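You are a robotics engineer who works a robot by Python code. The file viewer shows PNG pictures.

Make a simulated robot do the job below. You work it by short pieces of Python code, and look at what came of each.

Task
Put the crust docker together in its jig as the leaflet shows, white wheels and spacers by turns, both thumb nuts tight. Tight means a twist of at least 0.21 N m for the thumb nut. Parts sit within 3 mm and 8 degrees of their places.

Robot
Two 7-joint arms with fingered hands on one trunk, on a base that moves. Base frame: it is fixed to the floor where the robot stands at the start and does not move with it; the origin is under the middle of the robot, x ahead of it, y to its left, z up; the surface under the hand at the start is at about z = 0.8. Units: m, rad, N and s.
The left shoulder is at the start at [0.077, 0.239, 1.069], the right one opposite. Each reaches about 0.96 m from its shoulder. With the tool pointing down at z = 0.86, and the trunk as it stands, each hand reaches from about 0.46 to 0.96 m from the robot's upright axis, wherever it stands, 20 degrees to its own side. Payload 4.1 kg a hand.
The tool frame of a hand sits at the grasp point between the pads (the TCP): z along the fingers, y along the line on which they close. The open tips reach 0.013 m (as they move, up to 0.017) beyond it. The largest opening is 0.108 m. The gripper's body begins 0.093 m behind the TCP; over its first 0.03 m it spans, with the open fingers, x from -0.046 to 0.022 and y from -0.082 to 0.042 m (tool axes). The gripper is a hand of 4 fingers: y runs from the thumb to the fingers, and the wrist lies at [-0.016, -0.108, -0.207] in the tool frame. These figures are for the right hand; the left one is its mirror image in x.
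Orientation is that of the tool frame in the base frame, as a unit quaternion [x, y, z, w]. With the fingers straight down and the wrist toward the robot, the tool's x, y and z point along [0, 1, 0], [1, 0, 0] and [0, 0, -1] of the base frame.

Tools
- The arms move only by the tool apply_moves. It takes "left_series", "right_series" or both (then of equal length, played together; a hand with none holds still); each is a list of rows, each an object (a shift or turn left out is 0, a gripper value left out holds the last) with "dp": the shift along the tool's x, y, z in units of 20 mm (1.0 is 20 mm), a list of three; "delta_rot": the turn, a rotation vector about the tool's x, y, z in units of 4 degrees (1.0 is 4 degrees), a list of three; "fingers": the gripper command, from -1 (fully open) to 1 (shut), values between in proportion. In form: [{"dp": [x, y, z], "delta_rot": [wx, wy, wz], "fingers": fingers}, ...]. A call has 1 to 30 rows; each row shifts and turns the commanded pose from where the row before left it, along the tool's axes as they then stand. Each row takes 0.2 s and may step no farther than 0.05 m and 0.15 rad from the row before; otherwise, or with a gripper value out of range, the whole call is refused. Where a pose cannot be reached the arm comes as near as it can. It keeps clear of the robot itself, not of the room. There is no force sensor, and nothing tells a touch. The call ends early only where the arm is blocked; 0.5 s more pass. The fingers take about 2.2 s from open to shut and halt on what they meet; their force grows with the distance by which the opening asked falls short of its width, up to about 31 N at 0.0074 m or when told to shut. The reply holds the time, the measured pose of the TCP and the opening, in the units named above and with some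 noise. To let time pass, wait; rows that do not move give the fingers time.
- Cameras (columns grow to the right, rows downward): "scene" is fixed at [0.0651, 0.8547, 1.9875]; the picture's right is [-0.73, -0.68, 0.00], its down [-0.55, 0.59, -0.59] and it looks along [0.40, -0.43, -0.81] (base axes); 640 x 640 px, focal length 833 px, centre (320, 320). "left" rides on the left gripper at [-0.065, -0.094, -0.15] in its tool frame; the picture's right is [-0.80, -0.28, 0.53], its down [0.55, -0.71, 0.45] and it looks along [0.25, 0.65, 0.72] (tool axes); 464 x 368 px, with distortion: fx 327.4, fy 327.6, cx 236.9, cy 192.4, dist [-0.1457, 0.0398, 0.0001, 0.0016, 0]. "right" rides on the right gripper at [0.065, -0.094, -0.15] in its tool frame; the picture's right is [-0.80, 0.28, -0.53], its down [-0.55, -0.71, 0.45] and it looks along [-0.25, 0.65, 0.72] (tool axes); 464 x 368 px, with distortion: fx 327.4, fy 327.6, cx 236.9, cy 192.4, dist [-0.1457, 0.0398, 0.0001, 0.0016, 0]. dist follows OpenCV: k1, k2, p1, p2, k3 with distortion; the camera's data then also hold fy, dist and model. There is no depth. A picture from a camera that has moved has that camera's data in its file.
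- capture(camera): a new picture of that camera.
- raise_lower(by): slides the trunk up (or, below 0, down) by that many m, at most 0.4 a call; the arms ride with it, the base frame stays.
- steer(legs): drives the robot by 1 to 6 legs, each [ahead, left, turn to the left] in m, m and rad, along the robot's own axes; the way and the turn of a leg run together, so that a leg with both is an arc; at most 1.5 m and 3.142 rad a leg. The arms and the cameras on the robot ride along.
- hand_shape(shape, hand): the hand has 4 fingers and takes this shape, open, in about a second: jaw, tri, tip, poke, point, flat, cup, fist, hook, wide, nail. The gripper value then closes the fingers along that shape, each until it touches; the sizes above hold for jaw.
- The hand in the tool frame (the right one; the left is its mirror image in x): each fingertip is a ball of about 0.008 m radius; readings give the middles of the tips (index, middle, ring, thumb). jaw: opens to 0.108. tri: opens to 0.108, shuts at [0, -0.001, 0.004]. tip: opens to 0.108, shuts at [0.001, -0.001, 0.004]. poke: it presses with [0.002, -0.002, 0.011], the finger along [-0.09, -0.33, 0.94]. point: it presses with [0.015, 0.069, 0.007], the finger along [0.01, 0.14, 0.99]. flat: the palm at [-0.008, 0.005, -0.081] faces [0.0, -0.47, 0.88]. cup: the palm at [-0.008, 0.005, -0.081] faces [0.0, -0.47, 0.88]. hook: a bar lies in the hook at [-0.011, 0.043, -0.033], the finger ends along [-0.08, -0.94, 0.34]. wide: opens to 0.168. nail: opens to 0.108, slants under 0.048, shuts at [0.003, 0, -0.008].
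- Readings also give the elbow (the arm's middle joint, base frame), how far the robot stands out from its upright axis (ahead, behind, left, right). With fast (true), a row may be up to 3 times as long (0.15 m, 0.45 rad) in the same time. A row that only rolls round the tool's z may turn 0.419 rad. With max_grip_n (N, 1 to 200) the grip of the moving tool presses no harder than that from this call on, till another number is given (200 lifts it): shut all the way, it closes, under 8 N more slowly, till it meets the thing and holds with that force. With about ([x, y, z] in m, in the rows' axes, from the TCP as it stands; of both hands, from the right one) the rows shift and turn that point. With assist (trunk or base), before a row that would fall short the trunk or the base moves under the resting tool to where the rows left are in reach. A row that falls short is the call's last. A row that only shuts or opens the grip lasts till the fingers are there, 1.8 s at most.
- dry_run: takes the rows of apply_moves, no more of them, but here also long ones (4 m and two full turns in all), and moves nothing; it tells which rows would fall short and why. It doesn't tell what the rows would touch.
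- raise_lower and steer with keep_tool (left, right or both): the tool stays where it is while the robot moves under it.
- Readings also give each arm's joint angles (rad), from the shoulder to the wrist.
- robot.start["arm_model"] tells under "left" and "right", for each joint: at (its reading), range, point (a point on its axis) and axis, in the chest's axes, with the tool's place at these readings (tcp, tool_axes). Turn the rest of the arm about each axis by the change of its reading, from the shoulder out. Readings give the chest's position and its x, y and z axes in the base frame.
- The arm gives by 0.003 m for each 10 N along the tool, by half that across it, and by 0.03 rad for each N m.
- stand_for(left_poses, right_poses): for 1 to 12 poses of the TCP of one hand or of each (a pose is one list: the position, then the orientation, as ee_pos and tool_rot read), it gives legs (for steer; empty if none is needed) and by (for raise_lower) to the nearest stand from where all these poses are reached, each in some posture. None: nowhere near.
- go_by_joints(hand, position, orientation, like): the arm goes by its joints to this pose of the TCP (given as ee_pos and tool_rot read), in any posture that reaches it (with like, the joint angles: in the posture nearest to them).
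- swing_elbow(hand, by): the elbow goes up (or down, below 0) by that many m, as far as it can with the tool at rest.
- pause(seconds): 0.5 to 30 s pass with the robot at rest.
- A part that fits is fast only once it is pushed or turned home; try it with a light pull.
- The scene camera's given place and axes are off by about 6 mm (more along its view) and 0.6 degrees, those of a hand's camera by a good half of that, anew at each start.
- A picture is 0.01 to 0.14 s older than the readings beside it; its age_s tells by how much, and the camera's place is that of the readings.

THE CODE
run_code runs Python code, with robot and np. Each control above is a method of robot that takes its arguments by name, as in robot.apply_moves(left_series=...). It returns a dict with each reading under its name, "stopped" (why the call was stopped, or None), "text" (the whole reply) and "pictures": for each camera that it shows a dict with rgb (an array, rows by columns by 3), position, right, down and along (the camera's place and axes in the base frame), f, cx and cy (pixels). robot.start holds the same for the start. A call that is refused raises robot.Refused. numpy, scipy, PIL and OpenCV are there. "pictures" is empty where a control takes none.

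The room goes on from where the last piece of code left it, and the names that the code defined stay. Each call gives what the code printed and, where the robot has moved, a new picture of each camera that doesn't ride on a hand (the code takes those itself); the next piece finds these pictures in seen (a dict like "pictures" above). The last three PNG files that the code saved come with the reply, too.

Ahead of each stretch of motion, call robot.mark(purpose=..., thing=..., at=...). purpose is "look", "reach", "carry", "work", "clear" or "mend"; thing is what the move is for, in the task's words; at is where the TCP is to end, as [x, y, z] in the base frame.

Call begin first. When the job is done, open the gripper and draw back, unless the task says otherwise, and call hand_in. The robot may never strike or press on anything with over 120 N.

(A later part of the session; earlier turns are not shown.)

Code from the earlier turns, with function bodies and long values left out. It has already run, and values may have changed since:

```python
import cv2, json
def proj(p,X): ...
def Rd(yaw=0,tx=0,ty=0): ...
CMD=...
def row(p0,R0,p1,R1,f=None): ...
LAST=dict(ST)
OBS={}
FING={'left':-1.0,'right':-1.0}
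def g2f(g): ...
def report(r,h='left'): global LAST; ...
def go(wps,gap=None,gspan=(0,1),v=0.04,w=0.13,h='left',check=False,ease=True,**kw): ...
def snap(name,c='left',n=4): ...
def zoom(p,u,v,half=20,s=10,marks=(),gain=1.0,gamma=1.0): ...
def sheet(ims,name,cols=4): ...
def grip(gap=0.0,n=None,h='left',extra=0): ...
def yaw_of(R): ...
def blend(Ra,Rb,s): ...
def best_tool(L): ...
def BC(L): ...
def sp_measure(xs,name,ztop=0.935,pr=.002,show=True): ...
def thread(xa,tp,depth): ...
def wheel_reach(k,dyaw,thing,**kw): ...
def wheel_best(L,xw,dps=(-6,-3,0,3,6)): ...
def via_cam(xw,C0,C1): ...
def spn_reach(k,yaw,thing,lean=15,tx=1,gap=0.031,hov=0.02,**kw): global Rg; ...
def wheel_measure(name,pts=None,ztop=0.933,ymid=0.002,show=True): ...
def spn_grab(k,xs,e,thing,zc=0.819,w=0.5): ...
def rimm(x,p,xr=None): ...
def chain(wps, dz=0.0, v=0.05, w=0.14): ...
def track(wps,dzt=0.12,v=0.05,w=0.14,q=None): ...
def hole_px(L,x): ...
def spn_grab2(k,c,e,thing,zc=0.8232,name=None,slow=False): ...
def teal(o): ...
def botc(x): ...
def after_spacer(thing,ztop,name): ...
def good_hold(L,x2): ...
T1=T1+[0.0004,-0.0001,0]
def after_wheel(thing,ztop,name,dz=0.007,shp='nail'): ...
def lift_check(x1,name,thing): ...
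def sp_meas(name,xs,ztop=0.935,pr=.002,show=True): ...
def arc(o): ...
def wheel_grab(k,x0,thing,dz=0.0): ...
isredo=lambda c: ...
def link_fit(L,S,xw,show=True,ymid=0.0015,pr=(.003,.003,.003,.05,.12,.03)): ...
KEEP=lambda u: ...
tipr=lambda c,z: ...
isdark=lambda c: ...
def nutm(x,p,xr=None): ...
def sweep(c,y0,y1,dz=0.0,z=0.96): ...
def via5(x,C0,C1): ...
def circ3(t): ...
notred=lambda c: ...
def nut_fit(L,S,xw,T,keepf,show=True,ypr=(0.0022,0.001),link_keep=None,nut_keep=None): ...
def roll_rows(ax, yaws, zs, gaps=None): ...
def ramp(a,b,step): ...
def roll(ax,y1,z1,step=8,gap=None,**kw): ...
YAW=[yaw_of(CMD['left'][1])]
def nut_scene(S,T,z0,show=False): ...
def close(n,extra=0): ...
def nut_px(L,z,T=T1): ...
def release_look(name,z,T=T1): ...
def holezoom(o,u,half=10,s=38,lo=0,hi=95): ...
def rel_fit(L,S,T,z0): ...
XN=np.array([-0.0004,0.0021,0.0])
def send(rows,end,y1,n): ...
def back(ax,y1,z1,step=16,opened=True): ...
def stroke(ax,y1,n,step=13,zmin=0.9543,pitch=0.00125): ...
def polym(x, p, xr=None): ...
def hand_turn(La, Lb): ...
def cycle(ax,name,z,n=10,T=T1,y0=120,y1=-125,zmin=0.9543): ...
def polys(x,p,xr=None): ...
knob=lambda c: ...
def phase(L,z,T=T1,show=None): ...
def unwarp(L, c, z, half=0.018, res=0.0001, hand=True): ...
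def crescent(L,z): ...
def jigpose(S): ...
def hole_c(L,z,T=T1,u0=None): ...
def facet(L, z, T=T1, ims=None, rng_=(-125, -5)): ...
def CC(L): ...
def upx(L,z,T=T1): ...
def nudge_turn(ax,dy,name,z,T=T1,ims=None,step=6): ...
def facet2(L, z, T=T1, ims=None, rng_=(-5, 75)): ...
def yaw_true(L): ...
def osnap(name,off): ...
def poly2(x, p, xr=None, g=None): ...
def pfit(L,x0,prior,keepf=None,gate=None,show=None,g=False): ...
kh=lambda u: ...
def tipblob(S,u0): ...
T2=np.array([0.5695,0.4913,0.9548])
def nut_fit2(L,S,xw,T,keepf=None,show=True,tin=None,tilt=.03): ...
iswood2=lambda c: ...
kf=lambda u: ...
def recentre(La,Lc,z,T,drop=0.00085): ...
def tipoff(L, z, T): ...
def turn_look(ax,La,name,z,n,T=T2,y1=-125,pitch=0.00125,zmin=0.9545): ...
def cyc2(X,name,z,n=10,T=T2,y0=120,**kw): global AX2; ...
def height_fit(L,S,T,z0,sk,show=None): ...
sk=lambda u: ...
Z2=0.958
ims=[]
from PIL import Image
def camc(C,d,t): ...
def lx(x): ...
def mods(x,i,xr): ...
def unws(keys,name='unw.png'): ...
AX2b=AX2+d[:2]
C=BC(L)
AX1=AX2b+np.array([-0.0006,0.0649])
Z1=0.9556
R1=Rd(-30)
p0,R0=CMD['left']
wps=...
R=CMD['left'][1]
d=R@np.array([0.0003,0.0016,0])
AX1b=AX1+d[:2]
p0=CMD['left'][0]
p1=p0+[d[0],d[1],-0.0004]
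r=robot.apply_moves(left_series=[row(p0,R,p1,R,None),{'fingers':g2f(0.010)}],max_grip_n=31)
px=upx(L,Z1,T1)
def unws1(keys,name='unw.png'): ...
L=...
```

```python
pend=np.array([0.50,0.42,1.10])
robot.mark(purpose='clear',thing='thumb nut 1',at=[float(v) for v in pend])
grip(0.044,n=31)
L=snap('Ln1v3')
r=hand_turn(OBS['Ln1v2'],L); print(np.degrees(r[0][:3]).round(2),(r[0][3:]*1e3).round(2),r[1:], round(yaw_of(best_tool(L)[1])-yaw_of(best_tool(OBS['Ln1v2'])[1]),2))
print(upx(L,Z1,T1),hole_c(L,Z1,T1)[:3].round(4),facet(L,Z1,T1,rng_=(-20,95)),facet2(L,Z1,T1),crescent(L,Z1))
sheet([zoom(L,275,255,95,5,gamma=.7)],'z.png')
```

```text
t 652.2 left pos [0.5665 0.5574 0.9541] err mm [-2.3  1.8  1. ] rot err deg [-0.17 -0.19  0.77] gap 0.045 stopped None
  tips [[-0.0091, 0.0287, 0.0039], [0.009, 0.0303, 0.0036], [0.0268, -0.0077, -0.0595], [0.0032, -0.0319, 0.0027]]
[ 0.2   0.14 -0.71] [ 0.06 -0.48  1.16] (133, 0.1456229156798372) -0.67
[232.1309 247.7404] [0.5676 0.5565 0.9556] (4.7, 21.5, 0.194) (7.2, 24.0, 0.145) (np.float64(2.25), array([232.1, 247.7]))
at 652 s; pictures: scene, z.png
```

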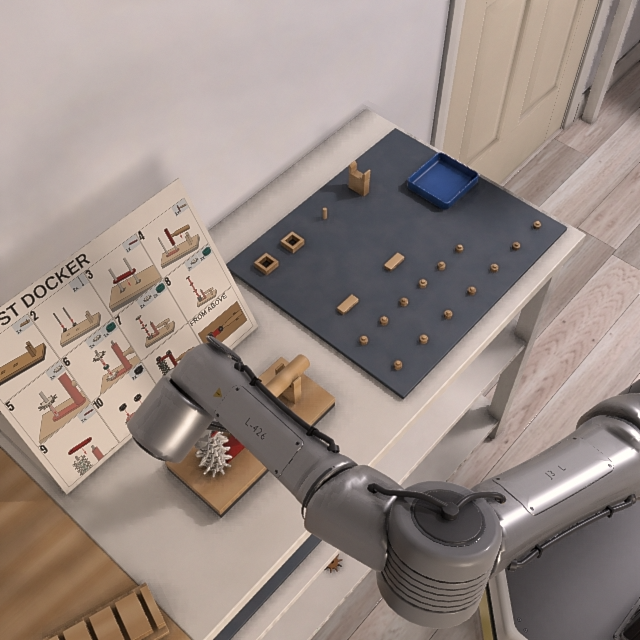

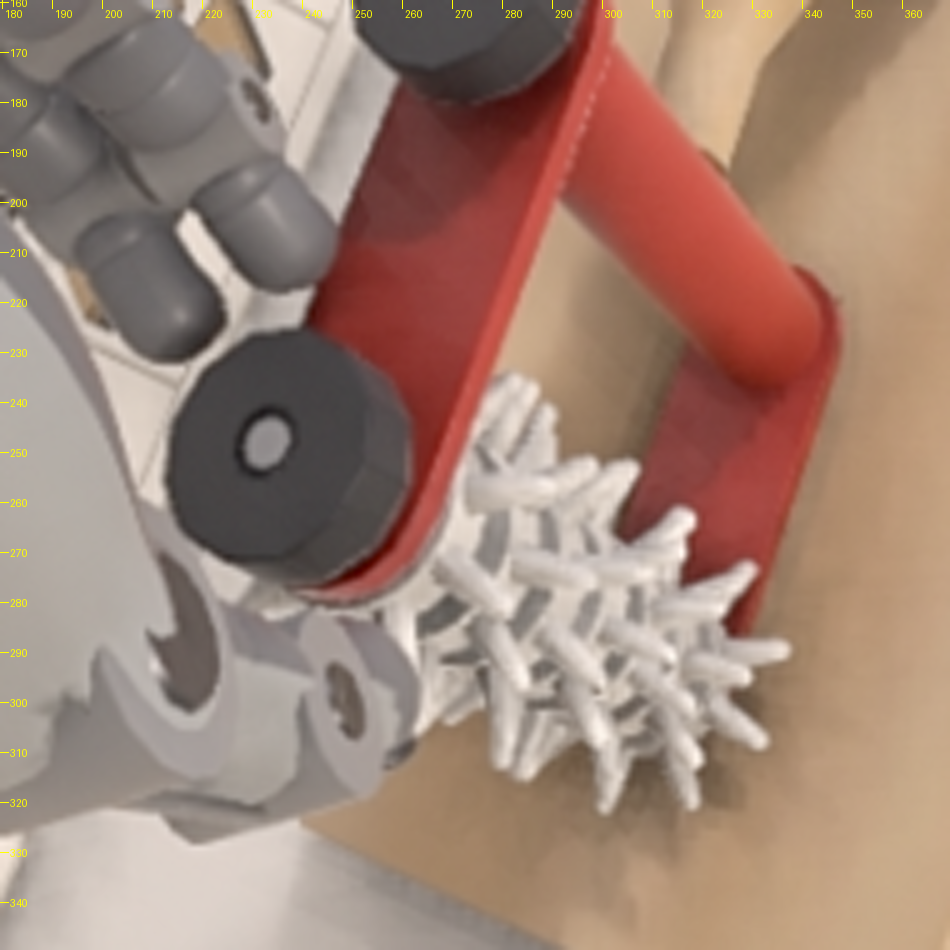

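```python
p0,R0=CMD['left']; R1=Rd(0); pend=np.array([0.50,0.42,1.10])
wps=[(p0+[0,0,0.02],R0),(p0+[0,0,0.05],R0),(np.array([0.545,0.51,1.06]),blend(R0,R1,0.45)),(pend,R1)]
go(wps,gap=0.108,gspan=(0.35,1),v=0.03,check=True); YAW[0]=0
S=snap('Sfinal','scene',8); L=snap('Lfinal')
sheet([zoom(OBS['Sn2a'],240,430,90,4,gamma=.8),zoom(S,240,430,90,4,gamma=.8)],'z.png')
Image.fromarray(L['rgb'].astype(np.uint8)).resize((928,736),Image.LANCZOS).save('Lf.png')
print(LAST.get('left_finger_gap'),LAST.get('left_ee_pos'))
```

```text
t 654.5 left pos [0.5008 0.4196 1.1004] err mm [ 0.8 -0.4  0.4] rot err deg [ 0.32 -0.16  0.65] gap 0.0866 stopped None
0.0866 [0.5008, 0.4196, 1.1004]
at 655 s; pictures: scene, z.png, Lf.png
```

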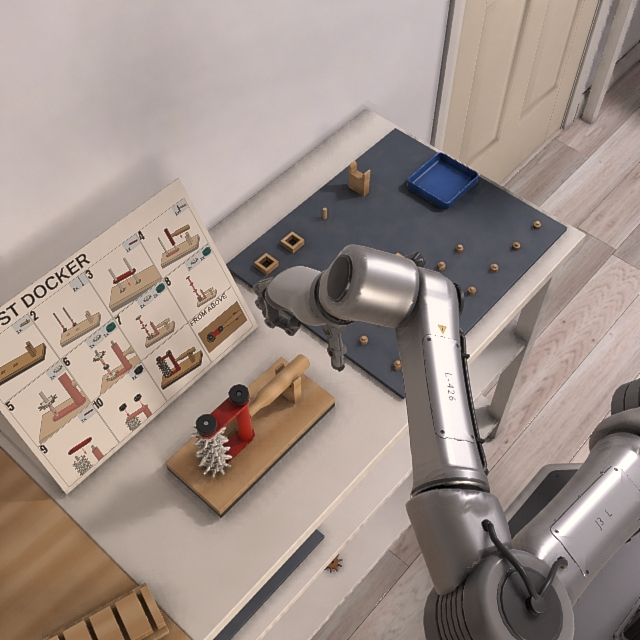

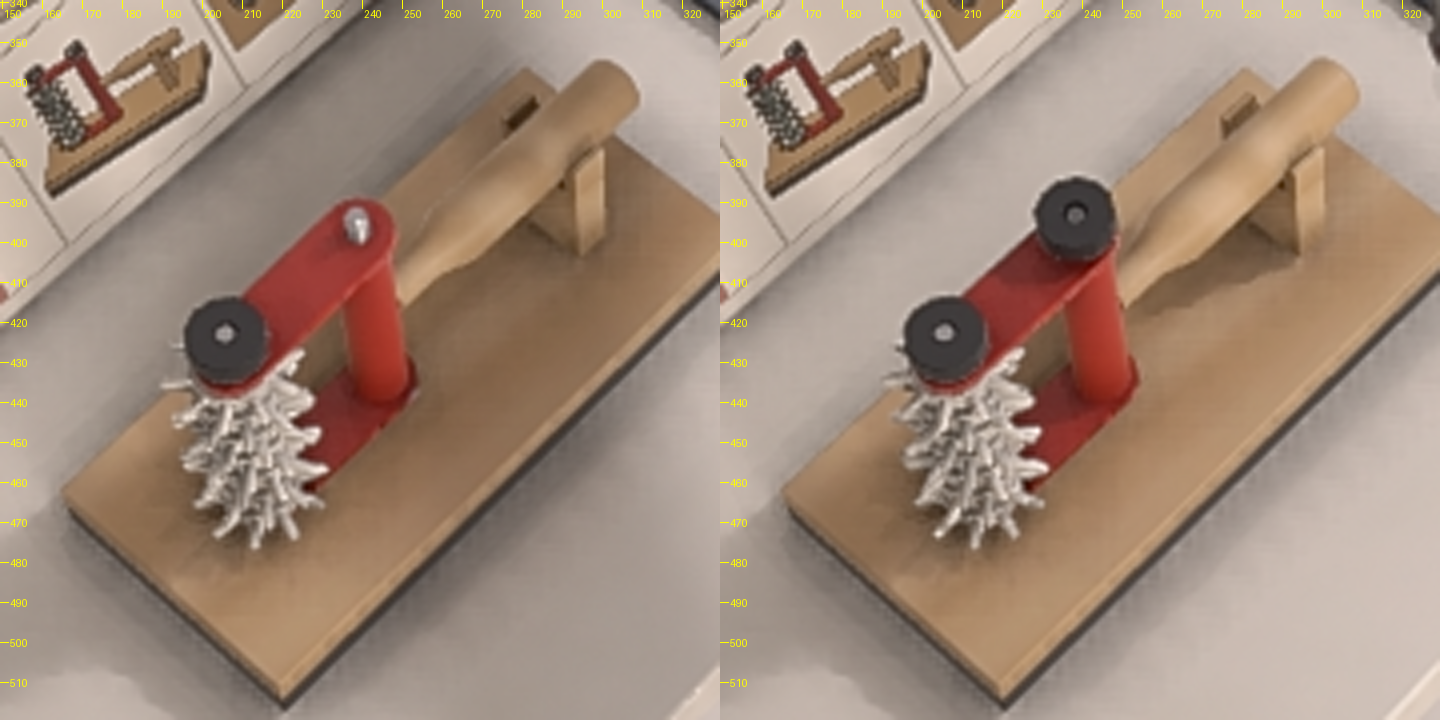

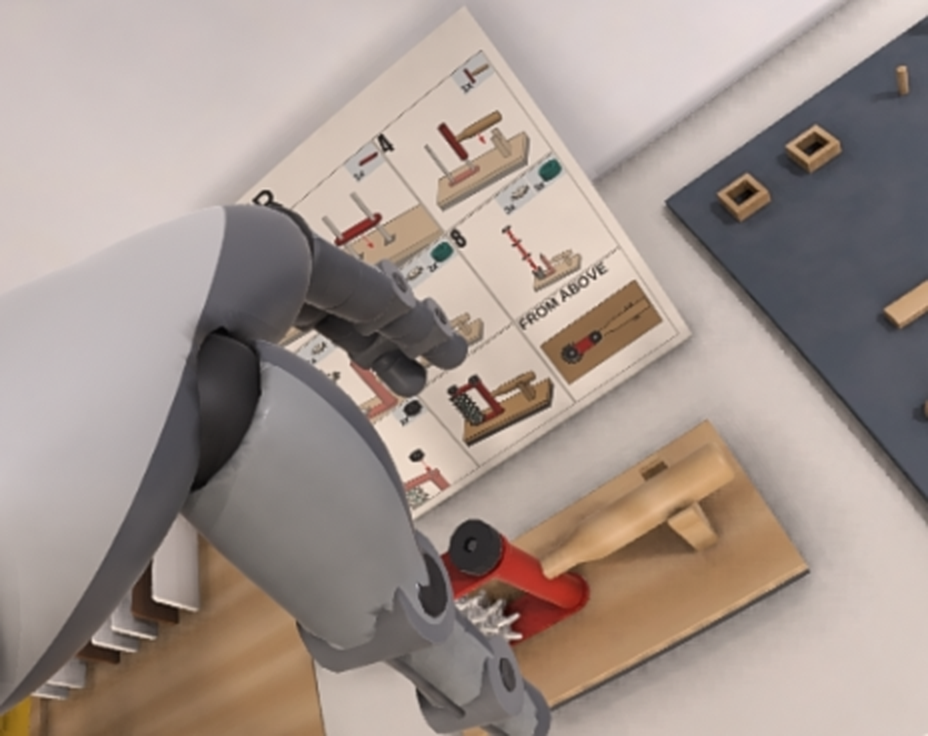

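```python
a=cv2.cvtColor(robot.start['pictures']['scene']['rgb'].astype(np.uint8),cv2.COLOR_RGB2GRAY).astype(np.float32)
b=cv2.cvtColor(OBS['Sfinal']['rgb'].astype(np.uint8),cv2.COLOR_RGB2GRAY).astype(np.float32)
def sh(a,b,u0,v0,u1,v1):
    w=cv2.createHanningWindow((u1-u0,v1-v0),cv2.CV_32F); s,q=cv2.phaseCorrelate(a[v0:v1,u0:u1].copy(),b[v0:v1,u0:u1].copy(),w); return np.round(s,2),round(q,2)
for n,box in dict(jigL=(186,482,256,530),jigR=(304,384,348,432),tray=(404,160,484,212),leaflet=(20,260,180,420),mat=(540,206,590,256),shelf=(315,548,355,584),rack=(70,584,174,636)).items(): print(n,sh(a,b,*box))
c=cv2.cvtColor(OBS['Sn2a']['rgb'].astype(np.uint8),cv2.COLOR_RGB2GRAY).astype(np.float32)
print('nut 1',sh(c,b,190,408,222,440),'handle',sh(c,b,270,346,318,394),'foot',sh(c,b,226,422,262,458))
Image.fromarray(np.hstack([robot.start['pictures']['scene']['rgb'],OBS['Sfinal']['rgb']]).astype(np.uint8)).save('cmp.png')
```

```text
jigL (array([-0.07, -0.09]), 1.06)
jigR (array([0.47, 0.12]), 1.06)
tray (array([-0.24,  1.32]), 0.95)
leaflet (array([-0., -0.]), 0.99)
mat (array([-0.03,  1.1 ]), 0.85)
shelf (array([-0.02, -0.08]), 0.96)
rack (array([-0.02,  0.01]), 1.0)
nut 1 (array([-0.18, -0.01]), 1.03) handle (array([-0.12, -0.16]), 0.97) foot (array([ 0.21, -0.01]), 0.97)
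at 655 s; pictures: cmp.png
```

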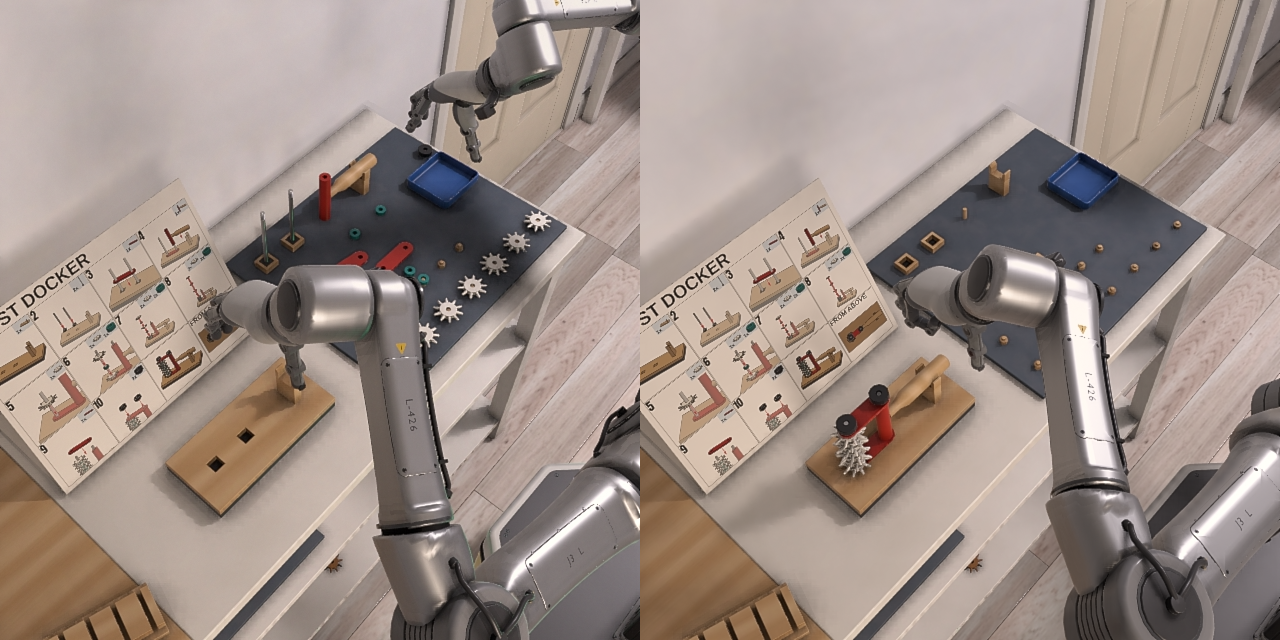

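Request:
hand_in()

```text
Handed in.
```

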